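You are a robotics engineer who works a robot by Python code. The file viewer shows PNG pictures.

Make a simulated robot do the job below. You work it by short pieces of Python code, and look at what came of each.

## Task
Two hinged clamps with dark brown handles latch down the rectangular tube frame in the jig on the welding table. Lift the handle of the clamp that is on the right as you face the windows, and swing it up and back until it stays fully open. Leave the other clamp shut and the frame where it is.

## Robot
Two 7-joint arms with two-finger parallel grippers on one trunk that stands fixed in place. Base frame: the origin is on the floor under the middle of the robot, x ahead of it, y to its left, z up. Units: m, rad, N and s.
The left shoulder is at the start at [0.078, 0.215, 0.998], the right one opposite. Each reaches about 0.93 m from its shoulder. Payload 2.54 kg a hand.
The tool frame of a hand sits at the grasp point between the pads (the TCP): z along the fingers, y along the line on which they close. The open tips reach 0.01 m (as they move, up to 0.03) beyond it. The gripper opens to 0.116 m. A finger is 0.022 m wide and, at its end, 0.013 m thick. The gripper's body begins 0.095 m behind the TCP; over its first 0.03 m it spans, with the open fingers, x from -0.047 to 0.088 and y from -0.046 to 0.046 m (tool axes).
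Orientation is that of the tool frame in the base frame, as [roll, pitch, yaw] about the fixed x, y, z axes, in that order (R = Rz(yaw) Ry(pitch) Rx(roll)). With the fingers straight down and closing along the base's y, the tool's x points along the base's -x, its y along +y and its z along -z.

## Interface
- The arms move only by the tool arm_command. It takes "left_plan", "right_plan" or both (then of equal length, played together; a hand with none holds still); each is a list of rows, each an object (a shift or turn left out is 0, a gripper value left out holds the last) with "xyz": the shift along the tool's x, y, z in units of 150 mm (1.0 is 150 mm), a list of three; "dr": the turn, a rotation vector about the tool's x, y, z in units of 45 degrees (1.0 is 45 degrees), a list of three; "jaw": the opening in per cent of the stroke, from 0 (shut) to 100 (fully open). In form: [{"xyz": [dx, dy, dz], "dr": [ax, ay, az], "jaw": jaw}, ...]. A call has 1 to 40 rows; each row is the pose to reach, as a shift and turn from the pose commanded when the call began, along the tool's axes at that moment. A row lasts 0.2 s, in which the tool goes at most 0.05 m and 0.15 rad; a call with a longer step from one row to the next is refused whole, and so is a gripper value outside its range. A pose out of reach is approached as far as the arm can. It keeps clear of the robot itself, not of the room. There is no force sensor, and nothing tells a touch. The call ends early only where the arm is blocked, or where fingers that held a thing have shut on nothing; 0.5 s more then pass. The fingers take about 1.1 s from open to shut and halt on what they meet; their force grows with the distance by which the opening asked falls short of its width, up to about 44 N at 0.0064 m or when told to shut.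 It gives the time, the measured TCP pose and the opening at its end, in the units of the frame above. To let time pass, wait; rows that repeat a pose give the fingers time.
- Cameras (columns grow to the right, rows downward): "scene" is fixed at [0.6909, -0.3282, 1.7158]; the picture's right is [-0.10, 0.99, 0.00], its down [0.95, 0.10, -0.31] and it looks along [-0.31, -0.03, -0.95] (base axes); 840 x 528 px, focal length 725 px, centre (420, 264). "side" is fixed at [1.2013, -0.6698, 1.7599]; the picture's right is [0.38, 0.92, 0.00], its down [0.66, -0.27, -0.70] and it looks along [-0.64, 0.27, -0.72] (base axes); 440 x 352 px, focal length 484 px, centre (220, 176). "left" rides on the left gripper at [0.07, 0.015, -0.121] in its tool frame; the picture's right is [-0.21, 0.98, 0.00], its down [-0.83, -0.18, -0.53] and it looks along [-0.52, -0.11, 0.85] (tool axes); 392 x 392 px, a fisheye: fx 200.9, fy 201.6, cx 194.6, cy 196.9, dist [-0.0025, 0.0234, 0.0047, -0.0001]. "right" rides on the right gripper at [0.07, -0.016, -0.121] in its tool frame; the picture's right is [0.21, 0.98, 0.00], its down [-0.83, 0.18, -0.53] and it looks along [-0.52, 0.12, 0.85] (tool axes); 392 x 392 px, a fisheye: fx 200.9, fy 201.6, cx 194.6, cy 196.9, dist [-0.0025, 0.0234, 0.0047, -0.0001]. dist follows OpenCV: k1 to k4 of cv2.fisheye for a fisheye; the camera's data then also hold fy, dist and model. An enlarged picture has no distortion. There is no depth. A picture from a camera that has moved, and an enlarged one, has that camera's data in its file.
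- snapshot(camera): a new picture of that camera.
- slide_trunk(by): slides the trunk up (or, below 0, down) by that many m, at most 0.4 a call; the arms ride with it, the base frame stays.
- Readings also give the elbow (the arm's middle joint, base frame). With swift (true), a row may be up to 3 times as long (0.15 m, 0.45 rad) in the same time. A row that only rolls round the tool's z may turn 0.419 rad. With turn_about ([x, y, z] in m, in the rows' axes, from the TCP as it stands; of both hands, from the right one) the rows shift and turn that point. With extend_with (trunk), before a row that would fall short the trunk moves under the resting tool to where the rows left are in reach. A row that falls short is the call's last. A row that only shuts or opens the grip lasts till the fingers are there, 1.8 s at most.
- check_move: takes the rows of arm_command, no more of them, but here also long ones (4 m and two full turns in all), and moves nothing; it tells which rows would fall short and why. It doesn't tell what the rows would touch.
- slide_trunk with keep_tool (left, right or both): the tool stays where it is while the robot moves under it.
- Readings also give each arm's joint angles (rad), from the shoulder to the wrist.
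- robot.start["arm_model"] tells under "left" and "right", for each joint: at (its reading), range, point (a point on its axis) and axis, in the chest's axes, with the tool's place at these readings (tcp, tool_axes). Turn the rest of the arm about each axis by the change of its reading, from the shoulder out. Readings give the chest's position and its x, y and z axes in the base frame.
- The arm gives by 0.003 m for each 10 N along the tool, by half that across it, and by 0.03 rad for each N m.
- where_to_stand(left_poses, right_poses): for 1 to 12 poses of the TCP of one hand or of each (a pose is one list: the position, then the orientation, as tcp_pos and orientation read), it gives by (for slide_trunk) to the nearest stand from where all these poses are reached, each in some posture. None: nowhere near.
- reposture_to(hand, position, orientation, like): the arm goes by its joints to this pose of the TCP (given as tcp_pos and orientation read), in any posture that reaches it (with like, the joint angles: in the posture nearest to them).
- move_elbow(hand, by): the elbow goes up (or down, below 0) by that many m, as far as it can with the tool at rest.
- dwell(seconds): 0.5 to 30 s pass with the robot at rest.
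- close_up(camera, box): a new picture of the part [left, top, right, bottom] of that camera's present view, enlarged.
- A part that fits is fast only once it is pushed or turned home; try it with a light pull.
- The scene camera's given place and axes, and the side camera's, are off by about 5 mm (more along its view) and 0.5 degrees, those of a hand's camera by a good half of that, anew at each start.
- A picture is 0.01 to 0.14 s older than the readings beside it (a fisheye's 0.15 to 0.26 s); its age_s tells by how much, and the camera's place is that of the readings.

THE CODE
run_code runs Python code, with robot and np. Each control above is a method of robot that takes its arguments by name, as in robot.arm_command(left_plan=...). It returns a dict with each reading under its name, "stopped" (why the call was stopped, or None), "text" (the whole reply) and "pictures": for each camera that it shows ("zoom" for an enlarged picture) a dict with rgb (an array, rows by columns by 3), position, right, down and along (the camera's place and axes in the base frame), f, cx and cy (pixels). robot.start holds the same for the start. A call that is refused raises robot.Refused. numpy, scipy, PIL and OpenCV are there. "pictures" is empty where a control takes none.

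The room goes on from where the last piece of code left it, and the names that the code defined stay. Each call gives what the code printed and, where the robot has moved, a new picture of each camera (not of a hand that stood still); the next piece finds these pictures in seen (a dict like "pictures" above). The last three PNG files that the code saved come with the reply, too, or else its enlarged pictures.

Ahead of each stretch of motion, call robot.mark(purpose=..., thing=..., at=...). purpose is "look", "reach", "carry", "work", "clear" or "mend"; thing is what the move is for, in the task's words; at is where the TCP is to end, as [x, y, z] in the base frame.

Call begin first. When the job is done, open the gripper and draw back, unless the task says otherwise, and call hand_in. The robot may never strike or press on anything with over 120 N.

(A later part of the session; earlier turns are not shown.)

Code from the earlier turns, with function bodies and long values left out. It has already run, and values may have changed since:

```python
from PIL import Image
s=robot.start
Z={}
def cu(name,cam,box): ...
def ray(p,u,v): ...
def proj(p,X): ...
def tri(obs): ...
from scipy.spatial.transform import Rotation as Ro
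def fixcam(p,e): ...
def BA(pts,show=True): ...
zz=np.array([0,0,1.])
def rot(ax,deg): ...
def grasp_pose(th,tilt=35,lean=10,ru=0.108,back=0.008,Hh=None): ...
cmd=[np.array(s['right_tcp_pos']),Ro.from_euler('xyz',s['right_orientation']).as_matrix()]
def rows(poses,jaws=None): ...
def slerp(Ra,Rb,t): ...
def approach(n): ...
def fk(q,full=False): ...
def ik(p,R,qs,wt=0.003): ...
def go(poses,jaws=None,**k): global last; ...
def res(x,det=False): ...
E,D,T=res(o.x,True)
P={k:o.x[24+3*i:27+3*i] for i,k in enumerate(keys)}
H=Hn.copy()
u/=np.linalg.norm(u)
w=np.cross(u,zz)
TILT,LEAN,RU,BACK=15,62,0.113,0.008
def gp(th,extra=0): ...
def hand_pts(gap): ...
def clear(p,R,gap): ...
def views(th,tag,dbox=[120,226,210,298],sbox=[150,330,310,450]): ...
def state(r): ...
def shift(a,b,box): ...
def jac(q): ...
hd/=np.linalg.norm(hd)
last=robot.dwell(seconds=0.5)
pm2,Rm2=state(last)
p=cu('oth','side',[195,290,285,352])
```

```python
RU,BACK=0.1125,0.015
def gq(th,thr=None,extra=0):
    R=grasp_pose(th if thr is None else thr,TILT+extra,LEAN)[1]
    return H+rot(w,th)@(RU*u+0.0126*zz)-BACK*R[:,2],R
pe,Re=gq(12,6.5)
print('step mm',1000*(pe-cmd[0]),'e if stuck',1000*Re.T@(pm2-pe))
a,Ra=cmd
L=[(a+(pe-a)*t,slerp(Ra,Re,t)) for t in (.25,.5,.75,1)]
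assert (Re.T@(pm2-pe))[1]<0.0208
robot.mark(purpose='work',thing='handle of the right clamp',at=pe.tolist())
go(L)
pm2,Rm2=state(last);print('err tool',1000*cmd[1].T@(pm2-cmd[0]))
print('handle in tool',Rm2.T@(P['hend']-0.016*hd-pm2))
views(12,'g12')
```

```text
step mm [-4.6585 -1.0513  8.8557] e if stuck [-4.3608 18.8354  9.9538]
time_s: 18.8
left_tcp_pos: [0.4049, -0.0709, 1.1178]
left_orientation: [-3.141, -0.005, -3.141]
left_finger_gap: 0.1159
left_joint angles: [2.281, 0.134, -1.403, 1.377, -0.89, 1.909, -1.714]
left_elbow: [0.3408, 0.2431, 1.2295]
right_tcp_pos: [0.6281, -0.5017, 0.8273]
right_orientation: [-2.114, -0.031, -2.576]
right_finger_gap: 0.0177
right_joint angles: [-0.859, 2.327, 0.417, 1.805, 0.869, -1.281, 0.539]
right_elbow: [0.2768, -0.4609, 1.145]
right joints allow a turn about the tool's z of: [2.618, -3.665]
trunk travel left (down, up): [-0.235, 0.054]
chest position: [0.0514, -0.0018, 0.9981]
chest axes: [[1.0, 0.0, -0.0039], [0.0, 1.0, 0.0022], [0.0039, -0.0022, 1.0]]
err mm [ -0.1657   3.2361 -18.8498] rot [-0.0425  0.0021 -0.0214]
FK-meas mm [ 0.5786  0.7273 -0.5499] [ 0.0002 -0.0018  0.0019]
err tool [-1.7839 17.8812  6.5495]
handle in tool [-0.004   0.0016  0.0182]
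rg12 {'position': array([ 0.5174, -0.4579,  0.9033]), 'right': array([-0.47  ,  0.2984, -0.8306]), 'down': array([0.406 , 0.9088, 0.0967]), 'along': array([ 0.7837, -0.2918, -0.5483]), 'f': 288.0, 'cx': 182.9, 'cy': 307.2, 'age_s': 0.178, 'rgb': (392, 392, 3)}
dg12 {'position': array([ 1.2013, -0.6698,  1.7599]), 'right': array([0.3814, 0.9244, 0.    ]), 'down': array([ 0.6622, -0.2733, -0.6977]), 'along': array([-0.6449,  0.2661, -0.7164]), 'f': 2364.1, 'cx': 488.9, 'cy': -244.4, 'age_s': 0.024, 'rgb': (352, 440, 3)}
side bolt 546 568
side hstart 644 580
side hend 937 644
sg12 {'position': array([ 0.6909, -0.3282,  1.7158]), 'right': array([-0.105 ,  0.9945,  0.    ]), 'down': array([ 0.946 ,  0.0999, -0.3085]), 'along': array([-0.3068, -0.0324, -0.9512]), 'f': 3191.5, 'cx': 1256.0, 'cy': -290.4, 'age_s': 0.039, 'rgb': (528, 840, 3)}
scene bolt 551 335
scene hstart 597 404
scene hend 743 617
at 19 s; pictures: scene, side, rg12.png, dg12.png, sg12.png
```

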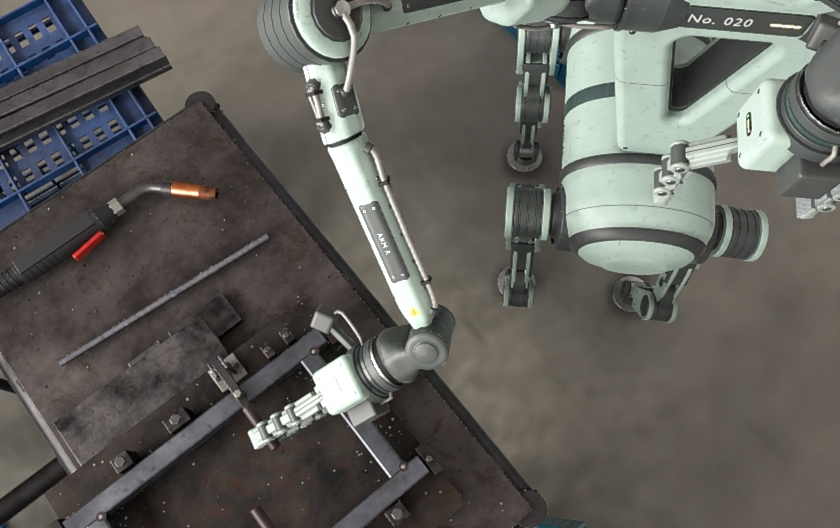

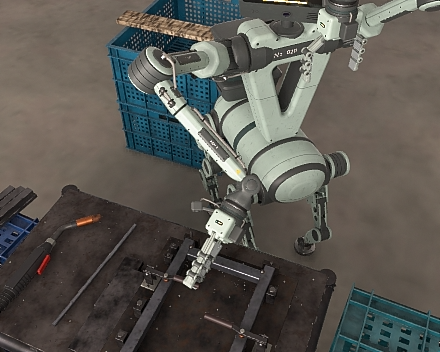

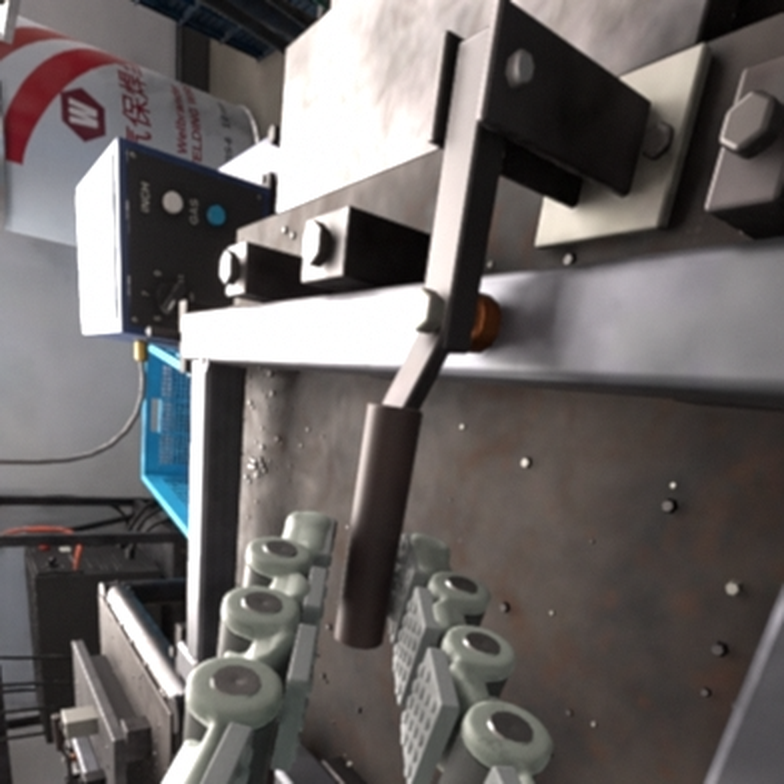

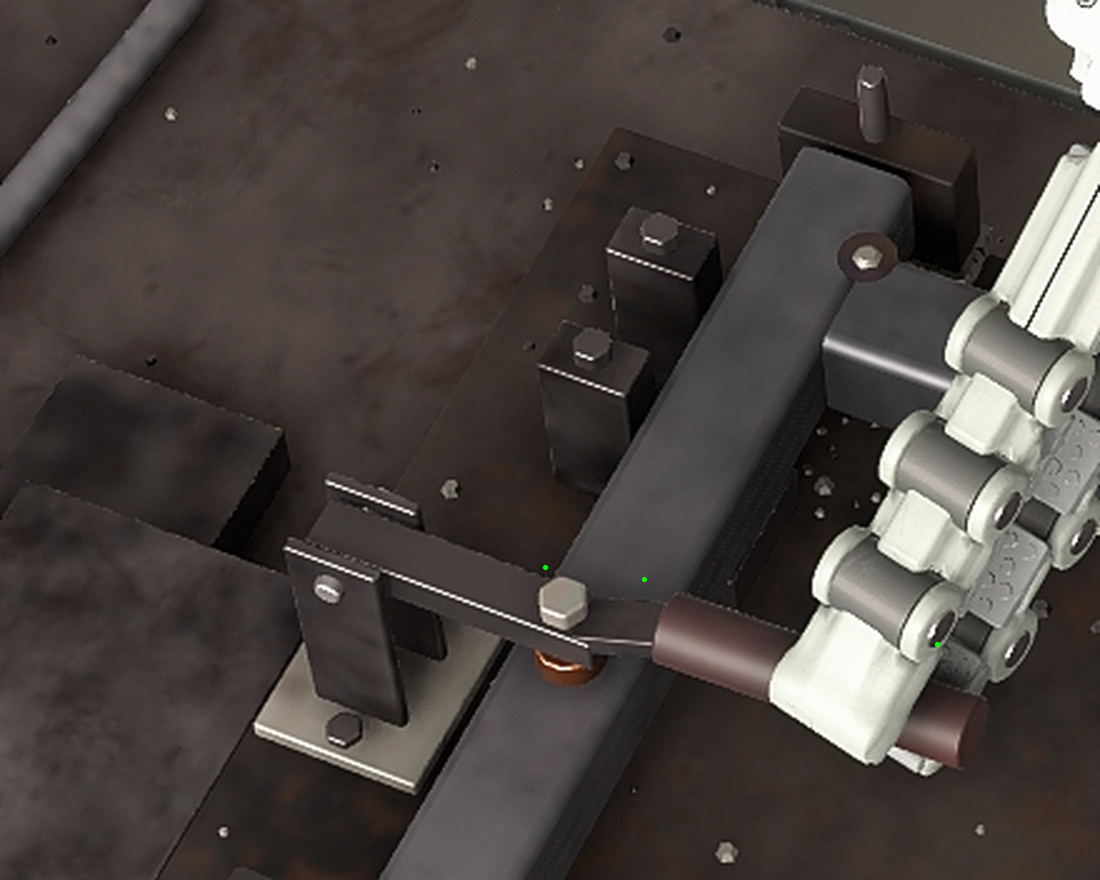

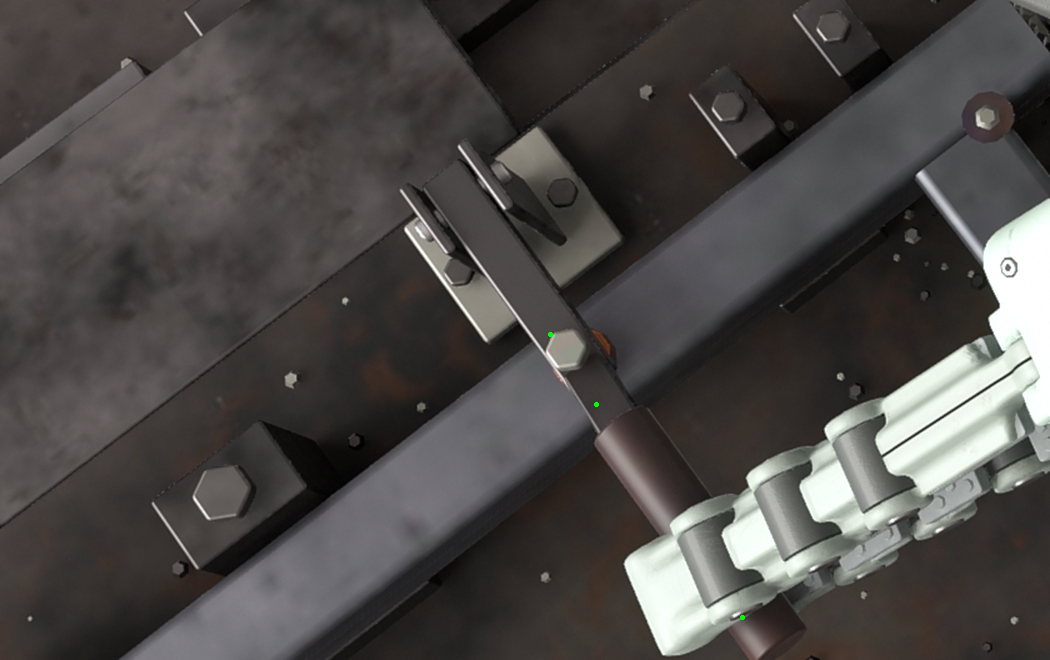

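```python
a,Ra=cmd
pe=a+Ra@np.array([-0.001,-0.0092,-0.0022])
L=[(a+(pe-a)*t,Ra) for t in (.25,.5,.75,1)]
robot.mark(purpose='work',thing='handle of the right clamp',at=pe.tolist())
go(L)
pm2,Rm2=state(last);print('err tool',1000*cmd[1].T@(pm2-cmd[0]))
print('handle in tool',Rm2.T@(P['hend']-0.016*hd-pm2))
views(14,'g14')
print(shift('s1o','sg14',(470,320,545,400)),shift('s1o','sg12',(470,320,545,400)))
```

```text
time_s: 20.1
left_tcp_pos: [0.4037, -0.07, 1.1172]
left_orientation: [-3.141, -0.003, -3.141]
left_finger_gap: 0.1159
left_joint angles: [2.281, 0.134, -1.403, 1.377, -0.89, 1.909, -1.714]
left_elbow: [0.3408, 0.2431, 1.2295]
right_tcp_pos: [0.6265, -0.5024, 0.8369]
right_orientation: [-2.12, -0.014, -2.581]
right_finger_gap: 0.0177
right_joint angles: [-0.833, 2.316, 0.419, 1.806, 0.887, -1.281, 0.524]
right_elbow: [0.2679, -0.4641, 1.1475]
right joints allow a turn about the tool's z of: [2.618, -3.665]
trunk travel left (down, up): [-0.235, 0.054]
chest position: [0.0499, -0.0007, 0.9985]
chest axes: [[1.0, 0.0, -0.0025], [0.0, 1.0, 0.0016], [0.0025, -0.0016, 1.0]]
err mm [ -4.016    4.0623 -18.365 ] rot [-0.0486 -0.002  -0.0042]
FK-meas mm [0.4103 0.4921 0.8444] [-0.0004  0.0028  0.0025]
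err tool [ 1.0535 18.7972  3.9319]
handle in tool [-0.0058  0.0096  0.0235]
rg14 {'position': array([ 0.5175, -0.4594,  0.9153]), 'right': array([-0.4603,  0.3135, -0.8306]), 'down': array([0.4116, 0.9043, 0.1132]), 'along': array([ 0.7865, -0.2898, -0.5453]), 'f': 288.0, 'cx': 182.9, 'cy': 307.2, 'age_s': 0.189, 'rgb': (392, 392, 3)}
dg14 {'position': array([ 1.2013, -0.6698,  1.7599]), 'right': array([0.3814, 0.9244, 0.    ]), 'down': array([ 0.6622, -0.2733, -0.6977]), 'along': array([-0.6449,  0.2661, -0.7164]), 'f': 2364.1, 'cx': 488.9, 'cy': -244.4, 'age_s': 0.035, 'rgb': (352, 440, 3)}
side bolt 542 562
side hstart 639 571
side hend 929 629
sg14 {'position': array([ 0.6909, -0.3282,  1.7158]), 'right': array([-0.105 ,  0.9945,  0.    ]), 'down': array([ 0.946 ,  0.0999, -0.3085]), 'along': array([-0.3068, -0.0324, -0.9512]), 'f': 3191.5, 'cx': 1256.0, 'cy': -290.4, 'age_s': 0.05, 'rgb': (528, 840, 3)}
scene bolt 547 332
scene hstart 592 400
scene hend 735 610
[-9.0305 -7.4612] [-0.2173 -0.1731]
at 20 s; pictures: scene, right, side, rg14.png, dg14.png, sg14.png
```

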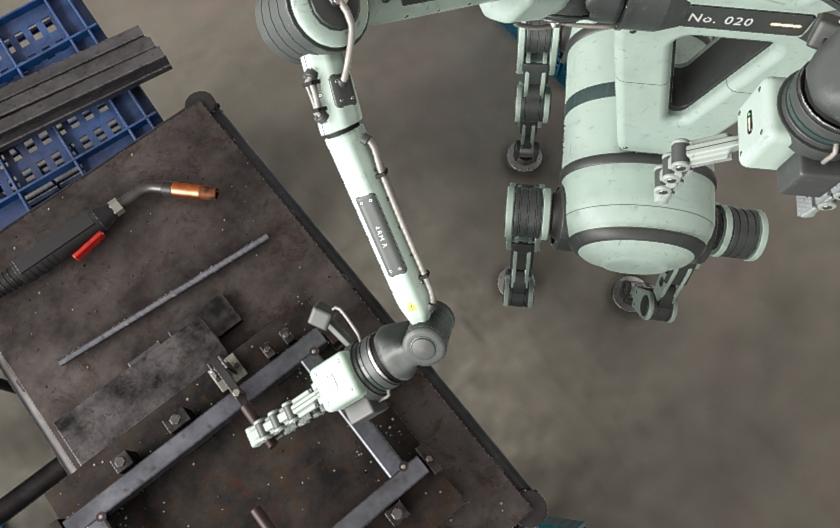

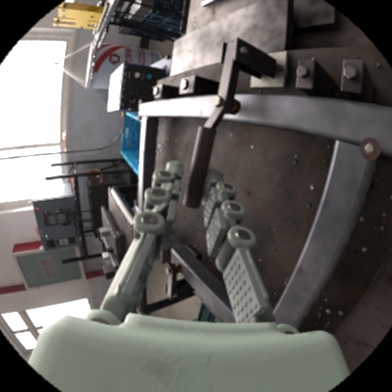

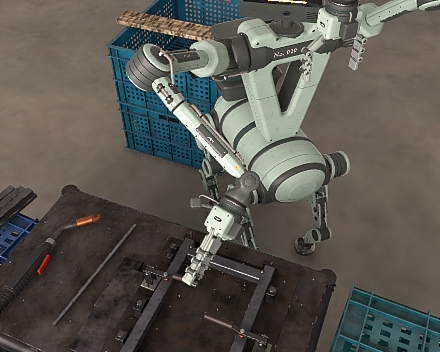

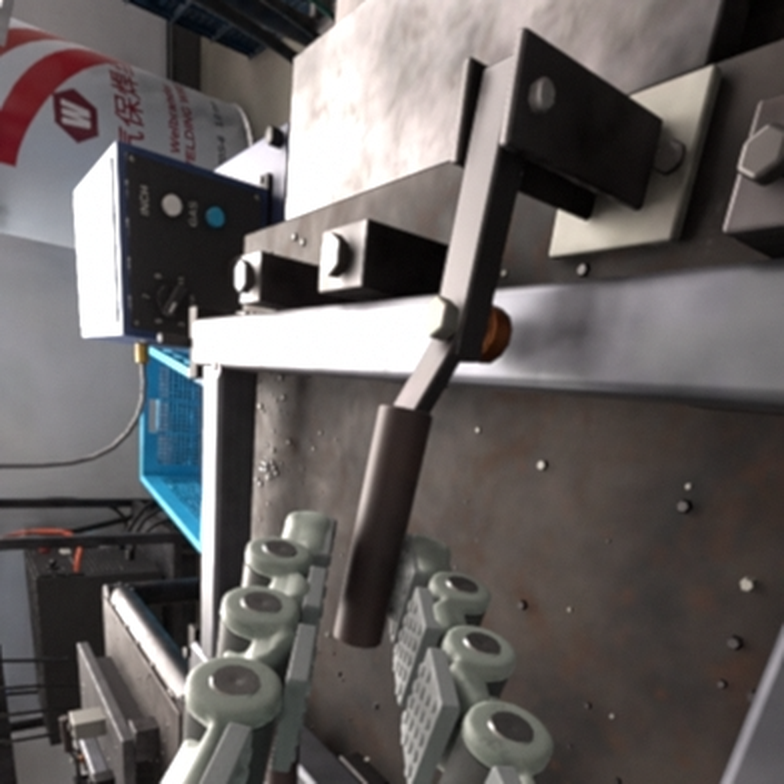

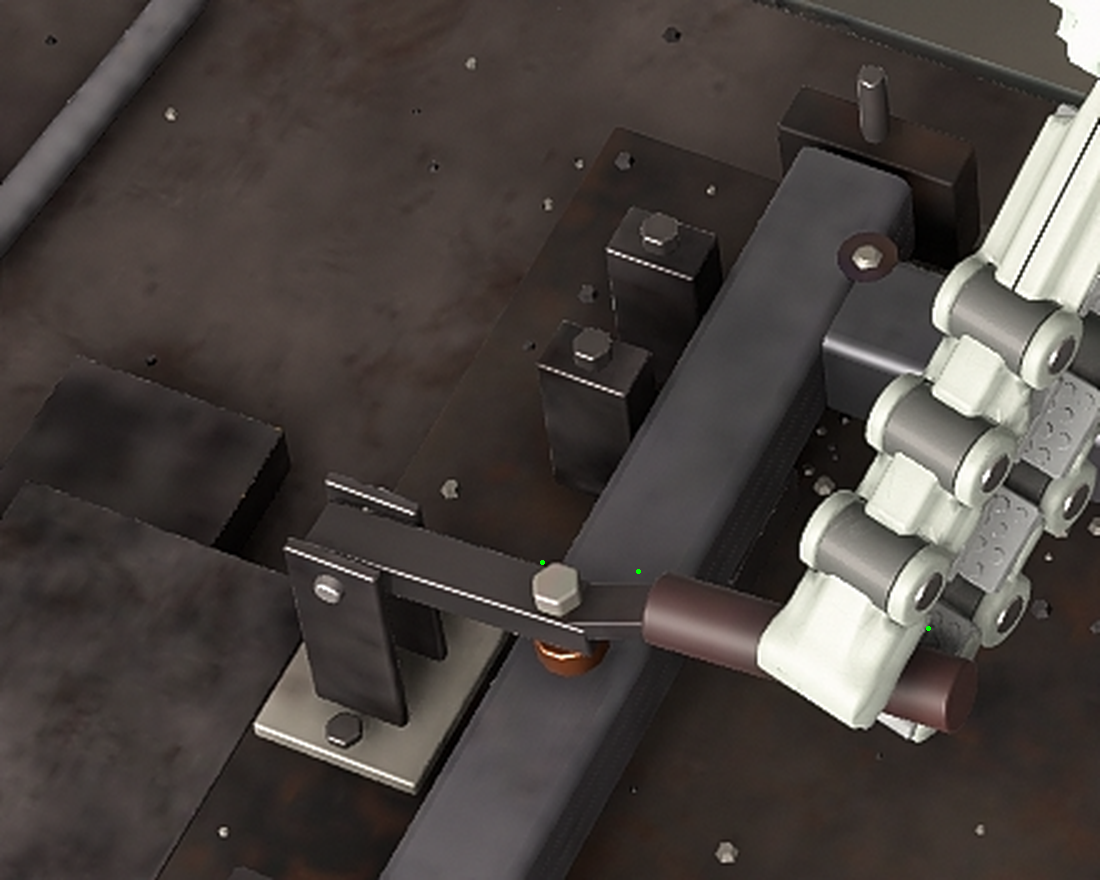

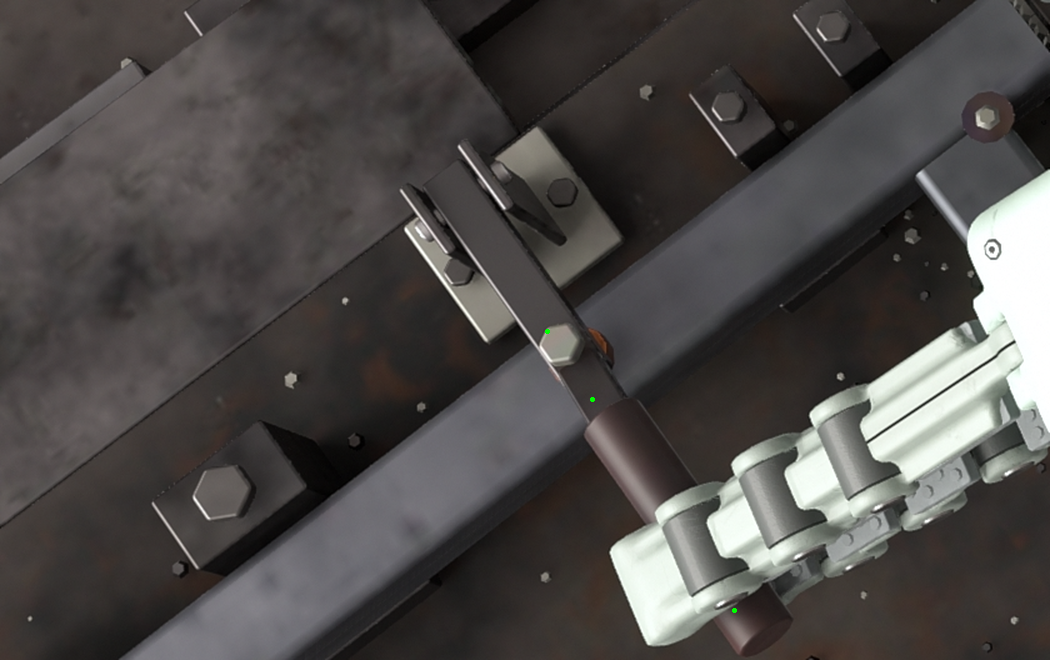

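```python
a,Ra=cmd
b0=-((a-H)@w)/(Ra[:,2]@w);G=a+b0*Ra[:,2]-H
ru0=np.sqrt(G@G-.0126**2);th0=np.degrees(np.arctan2(G[2],G@u)-np.arctan2(.0126,ru0));print(b0,ru0,th0)
def gr(th):
    t=np.clip((th-th0)/20,0,1);t=t*t*(3-2*t)
    thr=th-(th0-6.5)*(1-t)+1.0*t
    R=grasp_pose(thr,TILT,LEAN)[1]
    return H+rot(w,th)@((ru0+(0.110-ru0)*t)*u+0.0126*zz)-(b0+(0.011-b0)*t)*R[:,2],R
ths=[th0+x for x in (1.5,3.5,6,9,12.5,16.5,21)]
ths+=list(np.linspace(ths[-1],80,9)[1:])+[84,87,88]
L=[gr(t) for t in ths]
print(robot.check_move(right_plan=rows(L))['text'])
robot.mark(purpose='work',thing='handle of the right clamp',at=L[-1][0].tolist())
go(L)
pm2,Rm2=state(last);print('err tool',1000*cmd[1].T@(pm2-cmd[0]))
views(88,'g88',dbox=[100,218,190,290],sbox=[130,290,290,400])
```

```text
0.011867762600182557 0.11737183443956359 16.982754821908575
every row is in reach
time_s: 24.3
left_tcp_pos: [0.4011, -0.0691, 1.1183]
left_orientation: [-3.14, -0.001, 3.141]
left_finger_gap: 0.1159
left_joint angles: [2.281, 0.134, -1.403, 1.377, -0.89, 1.909, -1.714]
left_elbow: [0.3408, 0.2431, 1.2295]
right_tcp_pos: [0.5435, -0.5953, 0.9147]
right_orientation: [-3.098, 1.302, 2.892]
right_finger_gap: 0.0137
right_joint angles: [-0.372, 0.977, 0.775, 2.018, 0.761, -0.822, 0.353]
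right_elbow: [0.0237, -0.5111, 0.821]
right joints allow a turn about the tool's z of: [6.109, -3.84]
trunk travel left (down, up): [-0.235, 0.054]
chest position: [0.048, 0.0006, 0.9991]
chest axes: [[1.0, 0.0, 0.0], [0.0, 1.0, 0.0], [0.0, 0.0, 1.0]]
err mm [ 0.4679  0.0385 -1.8435] rot [-0.004  -0.0015  0.0029]
FK-meas mm [-0.0157  0.5805  0.546 ] [0.0004 0.0014 0.0013]
err tool [1.6575 0.2012 0.9117]
rg88 {'position': array([ 0.4074, -0.5723,  0.8796]), 'right': array([ 0.2263,  0.9488, -0.2202]), 'down': array([-0.2275,  0.2713,  0.9353]), 'along': array([ 0.9471, -0.1616,  0.2772]), 'f': 288.0, 'cx': 182.9, 'cy': 307.2, 'age_s': 0.185, 'rgb': (392, 392, 3)}
dg88 {'position': array([ 1.2013, -0.6698,  1.7599]), 'right': array([0.3814, 0.9244, 0.    ]), 'down': array([ 0.6622, -0.2733, -0.6977]), 'along': array([-0.6449,  0.2661, -0.7164]), 'f': 2364.1, 'cx': 586.7, 'cy': -205.3, 'age_s': 0.031, 'rgb': (352, 440, 3)}
side bolt 545 496
side hstart 515 418
side hend 472 213
sg88 {'position': array([ 0.6909, -0.3282,  1.7158]), 'right': array([-0.105 ,  0.9945,  0.    ]), 'down': array([ 0.946 ,  0.0999, -0.3085]), 'along': array([-0.3068, -0.0324, -0.9512]), 'f': 3481.6, 'cx': 1428.0, 'cy': -124.8, 'age_s': 0.046, 'rgb': (528, 840, 3)}
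scene bolt 502 399
scene hstart 461 365
scene hend 365 301
at 24 s; pictures: scene, right, side, rg88.png, dg88.png, sg88.png
```

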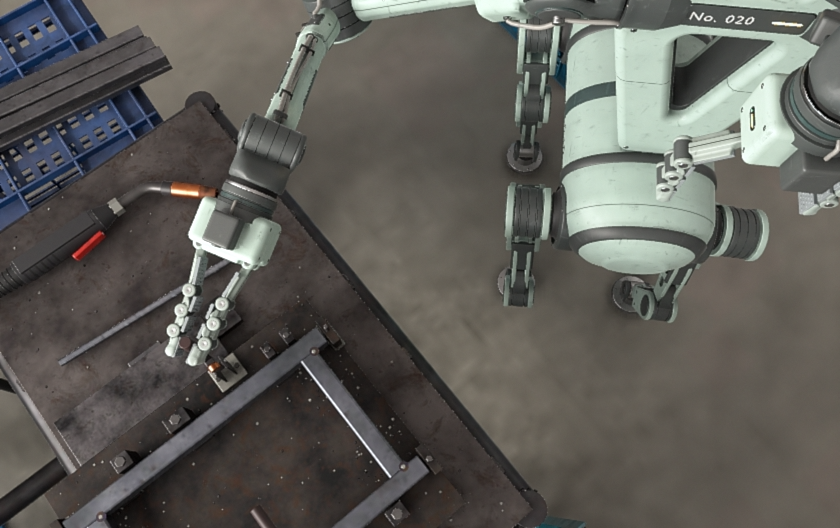

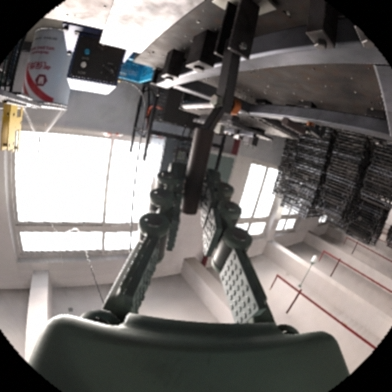

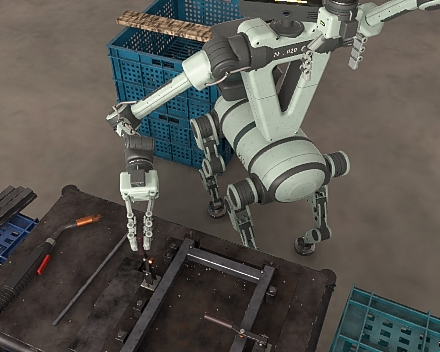

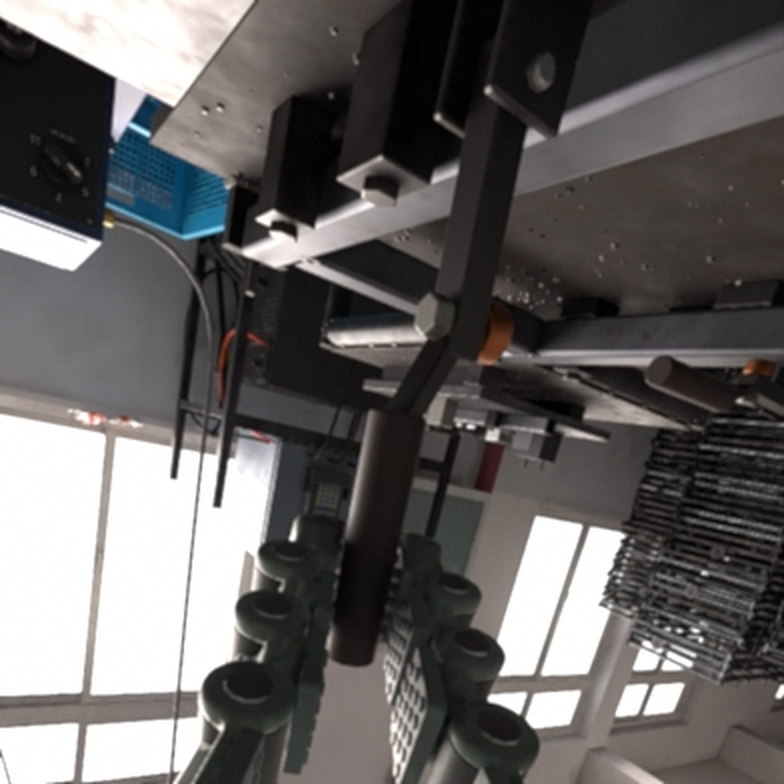

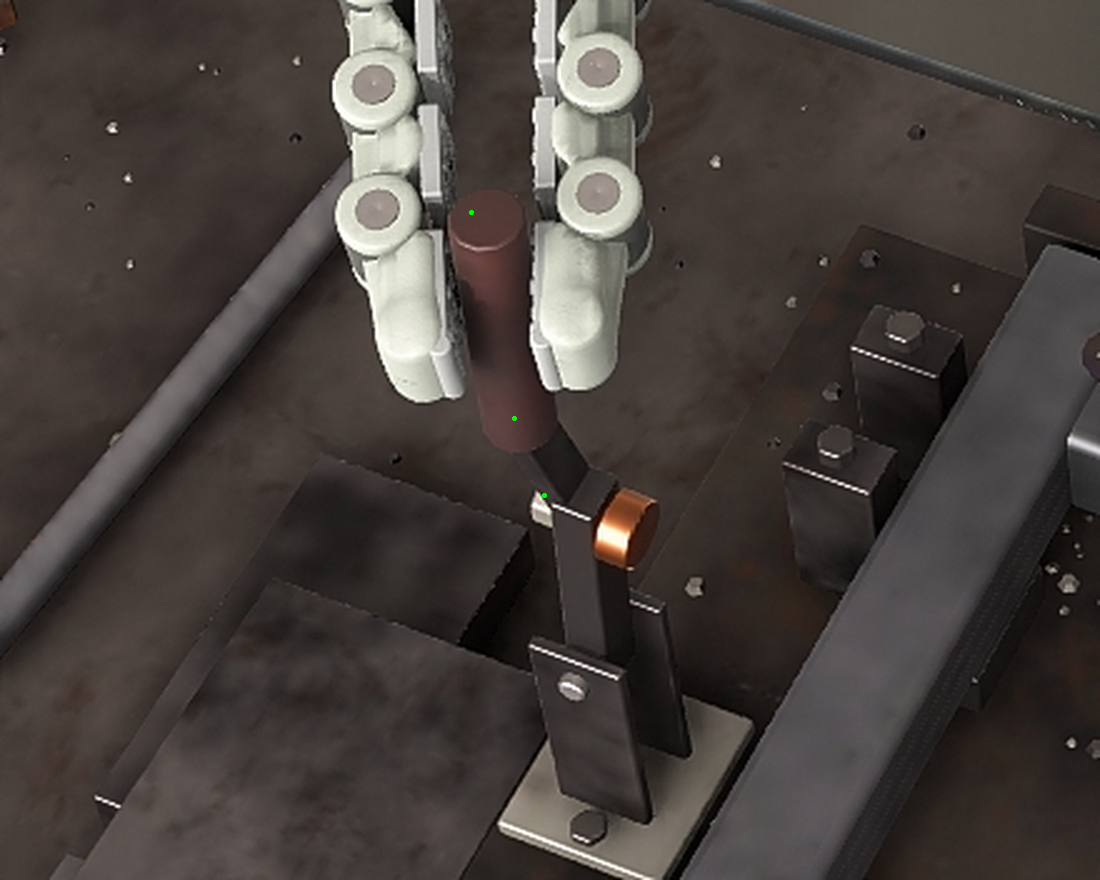

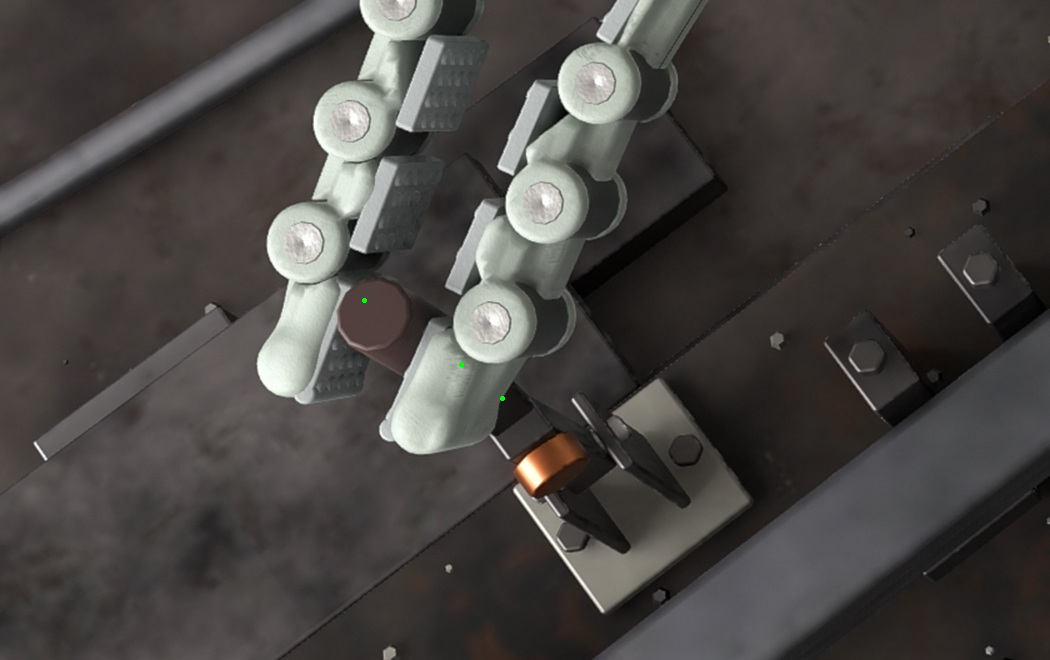

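```python
def gs(th,back=0.011):
    R=grasp_pose(th,TILT+0.4*(th-88),LEAN)[1]
    return H+rot(w,th)@(0.110*u+0.0126*zz)-back*R[:,2],R
cs=fixcam(s['pictures']['scene'],E['scene']);cd=fixcam(s['pictures']['side'],E['side'])
def onz(c,uv,z):
    d=ray(c,*uv);return c['position']+d*(z-c['position'][2])/d[2]
print('table corners',onz(cs,(200,102),.73),onz(cs,(535,505),.73),'crate foot',onz(cd,(127,148),0),onz(cd,(222,173),0))
L=[gs(t) for t in (89.5,92,95,97.5,99)]
robot.mark(purpose='work',thing='handle of the right clamp',at=L[-1][0].tolist())
go(L)
pm2,Rm2=state(last);print('err tool',1000*cmd[1].T@(pm2-cmd[0]))
views(99,'g99',dbox=[90,218,180,290],sbox=[120,290,280,400])
```

```text
table corners [ 0.1504 -0.7184  0.73  ] [ 0.6835 -0.1744  0.73  ] crate foot [-0.7636 -0.4225  0.    ] [-0.3953 -0.0218  0.    ]
time_s: 25.6
left_tcp_pos: [0.4011, -0.069, 1.1183]
left_orientation: [-3.14, -0.001, 3.141]
left_finger_gap: 0.1159
left_joint angles: [2.281, 0.134, -1.403, 1.377, -0.89, 1.909, -1.714]
left_elbow: [0.3408, 0.2431, 1.2295]
right_tcp_pos: [0.5292, -0.6079, 0.911]
right_orientation: [2.651, 1.269, 2.377]
right_finger_gap: 0.0137
right_joint angles: [-0.389, 0.922, 0.85, 1.99, 0.906, -0.806, 0.325]
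right_elbow: [0.014, -0.5013, 0.8098]
right joints allow a turn about the tool's z of: [5.76, -3.84]
trunk travel left (down, up): [-0.235, 0.054]
chest position: [0.048, 0.0007, 0.9991]
chest axes: [[1.0, 0.0, 0.0], [0.0, 1.0, -0.0001], [0.0, 0.0001, 1.0]]
err mm [ 1.0746  2.7163 -1.7586] rot [0.0027 0.0031 0.0027]
FK-meas mm [-0.5728 -0.2271  1.0498] [-0.0012 -0.001   0.0009]
err tool [2.0028 2.6392 0.8055]
rg99 {'position': array([ 0.395 , -0.5804,  0.8726]), 'right': array([ 0.2337,  0.9699, -0.0687]), 'down': array([-0.2698,  0.1326,  0.9537]), 'along': array([ 0.9341, -0.2044,  0.2927]), 'f': 288.0, 'cx': 182.9, 'cy': 307.2, 'age_s': 0.178, 'rgb': (392, 392, 3)}
dg99 {'position': array([ 1.2013, -0.6698,  1.7599]), 'right': array([0.3814, 0.9244, 0.    ]), 'down': array([ 0.6622, -0.2733, -0.6977]), 'along': array([-0.6449,  0.2661, -0.7164]), 'f': 2364.1, 'cx': 635.6, 'cy': -205.3, 'age_s': 0.024, 'rgb': (352, 440, 3)}
side bolt 628 487
side hstart 578 406
side hend 475 184
sg99 {'position': array([ 0.6909, -0.3282,  1.7158]), 'right': array([-0.105 ,  0.9945,  0.    ]), 'down': array([ 0.946 ,  0.0999, -0.3085]), 'along': array([-0.3068, -0.0324, -0.9512]), 'f': 3481.6, 'cx': 1476.0, 'cy': -124.8, 'age_s': 0.039, 'rgb': (528, 840, 3)}
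scene bolt 541 368
scene hstart 490 318
scene hend 358 204
at 26 s; pictures: scene, right, side, rg99.png, dg99.png, sg99.png
```

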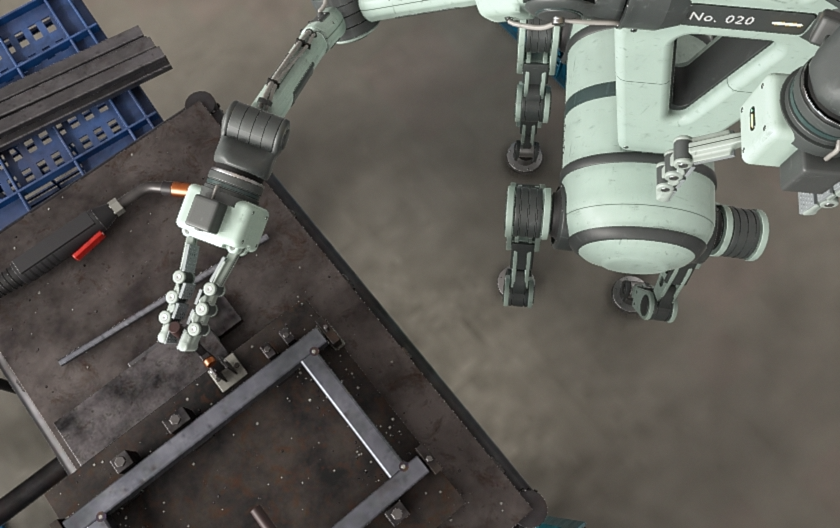

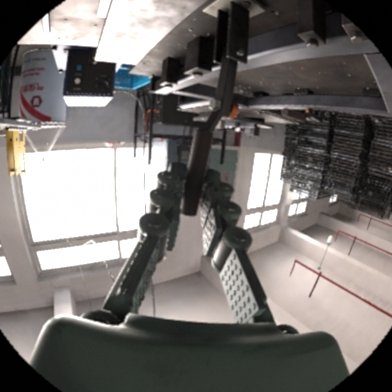

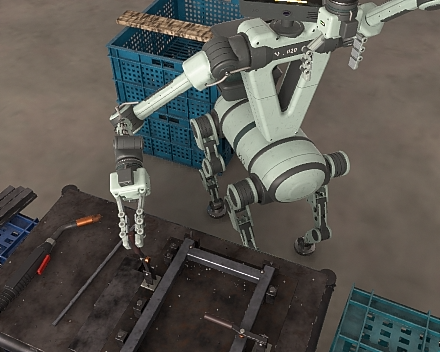

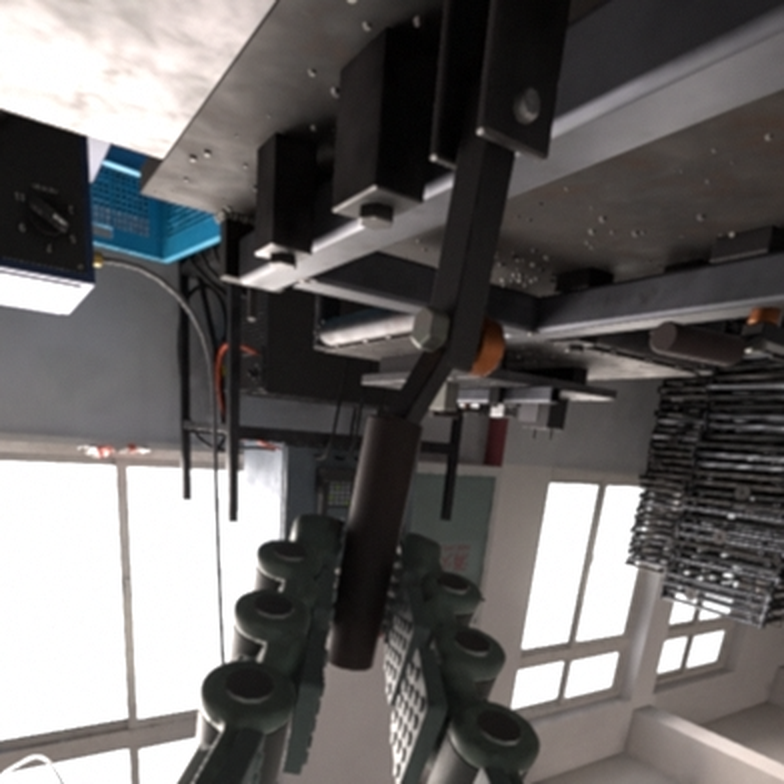

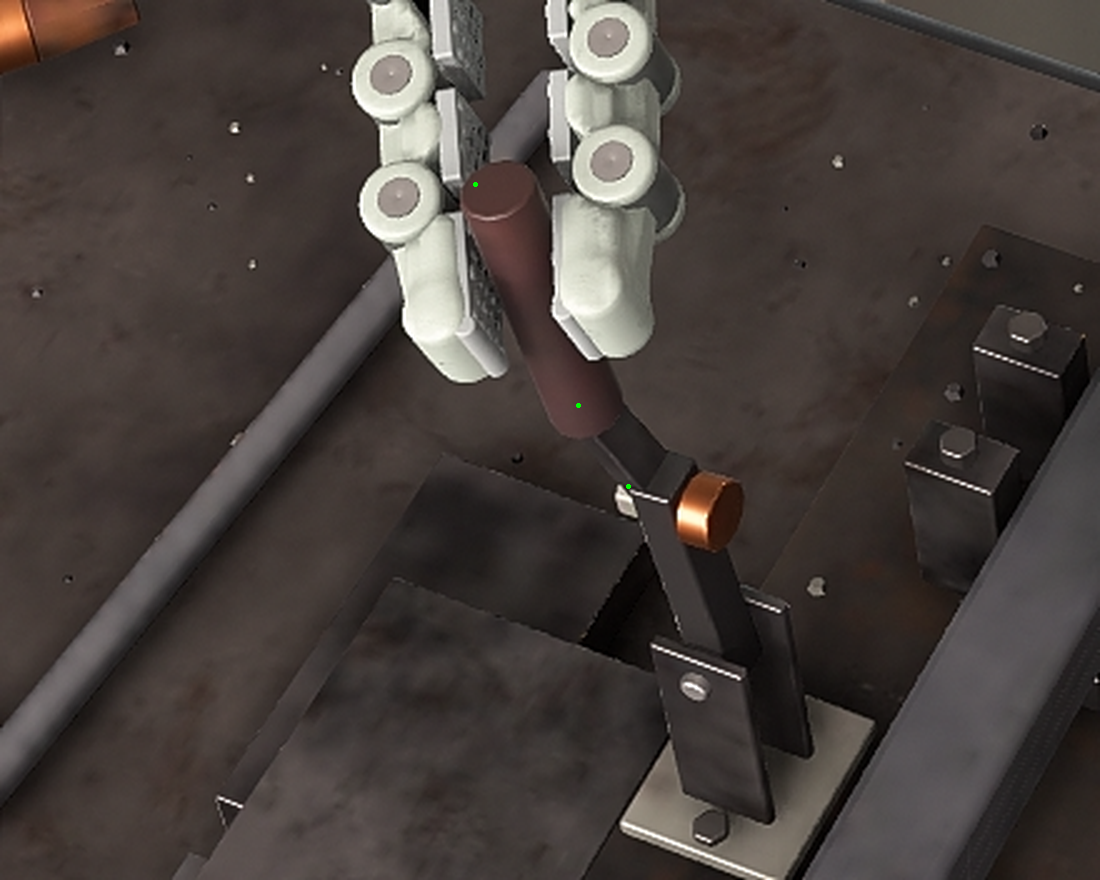

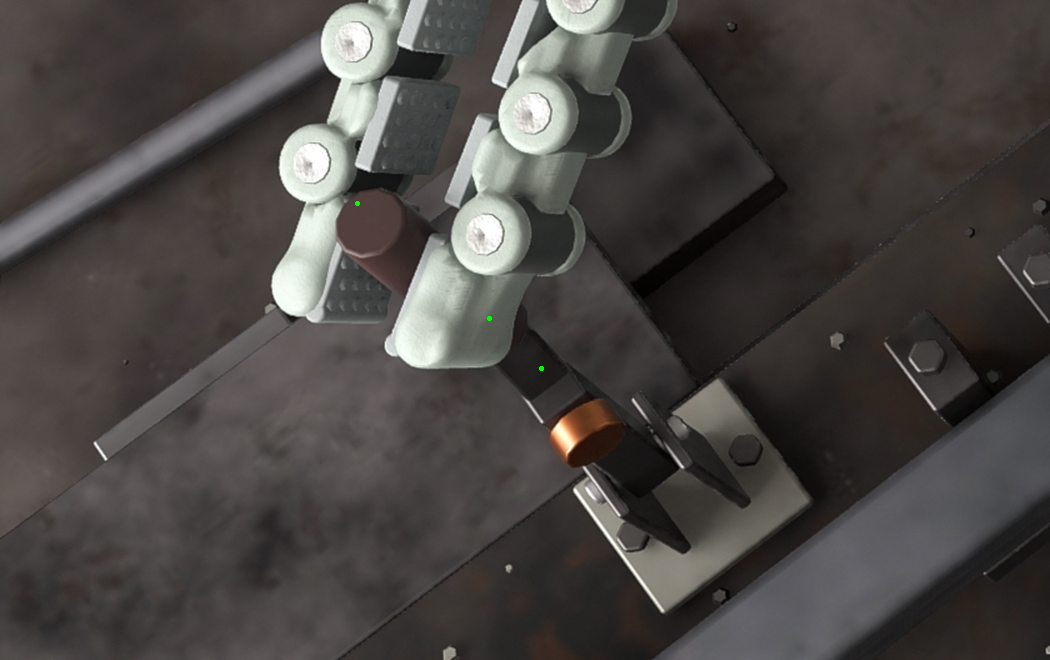

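```python
L=[gs(t) for t in (100.5,102.5,104.5,106)]
robot.mark(purpose='work',thing='handle of the right clamp',at=L[-1][0].tolist())
go(L)
pm2,Rm2=state(last);print('err tool',1000*cmd[1].T@(pm2-cmd[0]))
views(106,'g106',dbox=[90,218,180,290],sbox=[120,290,280,400])
```

```text
time_s: 26.9
left_tcp_pos: [0.4011, -0.069, 1.1183]
left_orientation: [-3.14, -0.001, 3.141]
left_finger_gap: 0.1159
left_joint angles: [2.281, 0.134, -1.403, 1.377, -0.89, 1.909, -1.714]
left_elbow: [0.3408, 0.2431, 1.2295]
right_tcp_pos: [0.5202, -0.6201, 0.9066]
right_orientation: [2.345, 1.219, 2.098]
right_finger_gap: 0.0137
right_joint angles: [-0.398, 0.885, 0.888, 1.953, 1.026, -0.775, 0.281]
right_elbow: [0.0113, -0.494, 0.7987]
right joints allow a turn about the tool's z of: [5.585, -3.665]
trunk travel left (down, up): [-0.235, 0.054]
chest position: [0.048, 0.0007, 0.9991]
chest axes: [[1.0, 0.0, 0.0], [0.0, 1.0, -0.0001], [0.0, 0.0001, 1.0]]
err mm [ 1.2273 -0.0563 -1.5803] rot [-0.0004 -0.0025  0.0031]
FK-meas mm [0.353  1.5711 0.0028] [ 0.0004  0.0029 -0.0007]
err tool [ 1.2503 -0.1102  1.5592]
rg106 {'position': array([ 0.3886, -0.5889,  0.8658]), 'right': array([0.2221, 0.9742, 0.0393]), 'down': array([-0.3135,  0.0331,  0.949 ]), 'along': array([ 0.9233, -0.2231,  0.3128]), 'f': 288.0, 'cx': 182.9, 'cy': 307.2, 'age_s': 0.189, 'rgb': (392, 392, 3)}
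dg106 {'position': array([ 1.2013, -0.6698,  1.7599]), 'right': array([0.3814, 0.9244, 0.    ]), 'down': array([ 0.6622, -0.2733, -0.6977]), 'along': array([-0.6449,  0.2661, -0.7164]), 'f': 2364.1, 'cx': 635.6, 'cy': -205.3, 'age_s': 0.035, 'rgb': (352, 440, 3)}
side bolt 605 485
side hstart 544 403
side hend 406 176
sg106 {'position': array([ 0.6909, -0.3282,  1.7158]), 'right': array([-0.105 ,  0.9945,  0.    ]), 'down': array([ 0.946 ,  0.0999, -0.3085]), 'along': array([-0.3068, -0.0324, -0.9512]), 'f': 3481.6, 'cx': 1476.0, 'cy': -124.8, 'age_s': 0.016, 'rgb': (528, 840, 3)}
scene bolt 530 351
scene hstart 472 292
scene hend 322 149
at 27 s; pictures: scene, right, side, rg106.png, dg106.png, sg106.png
```

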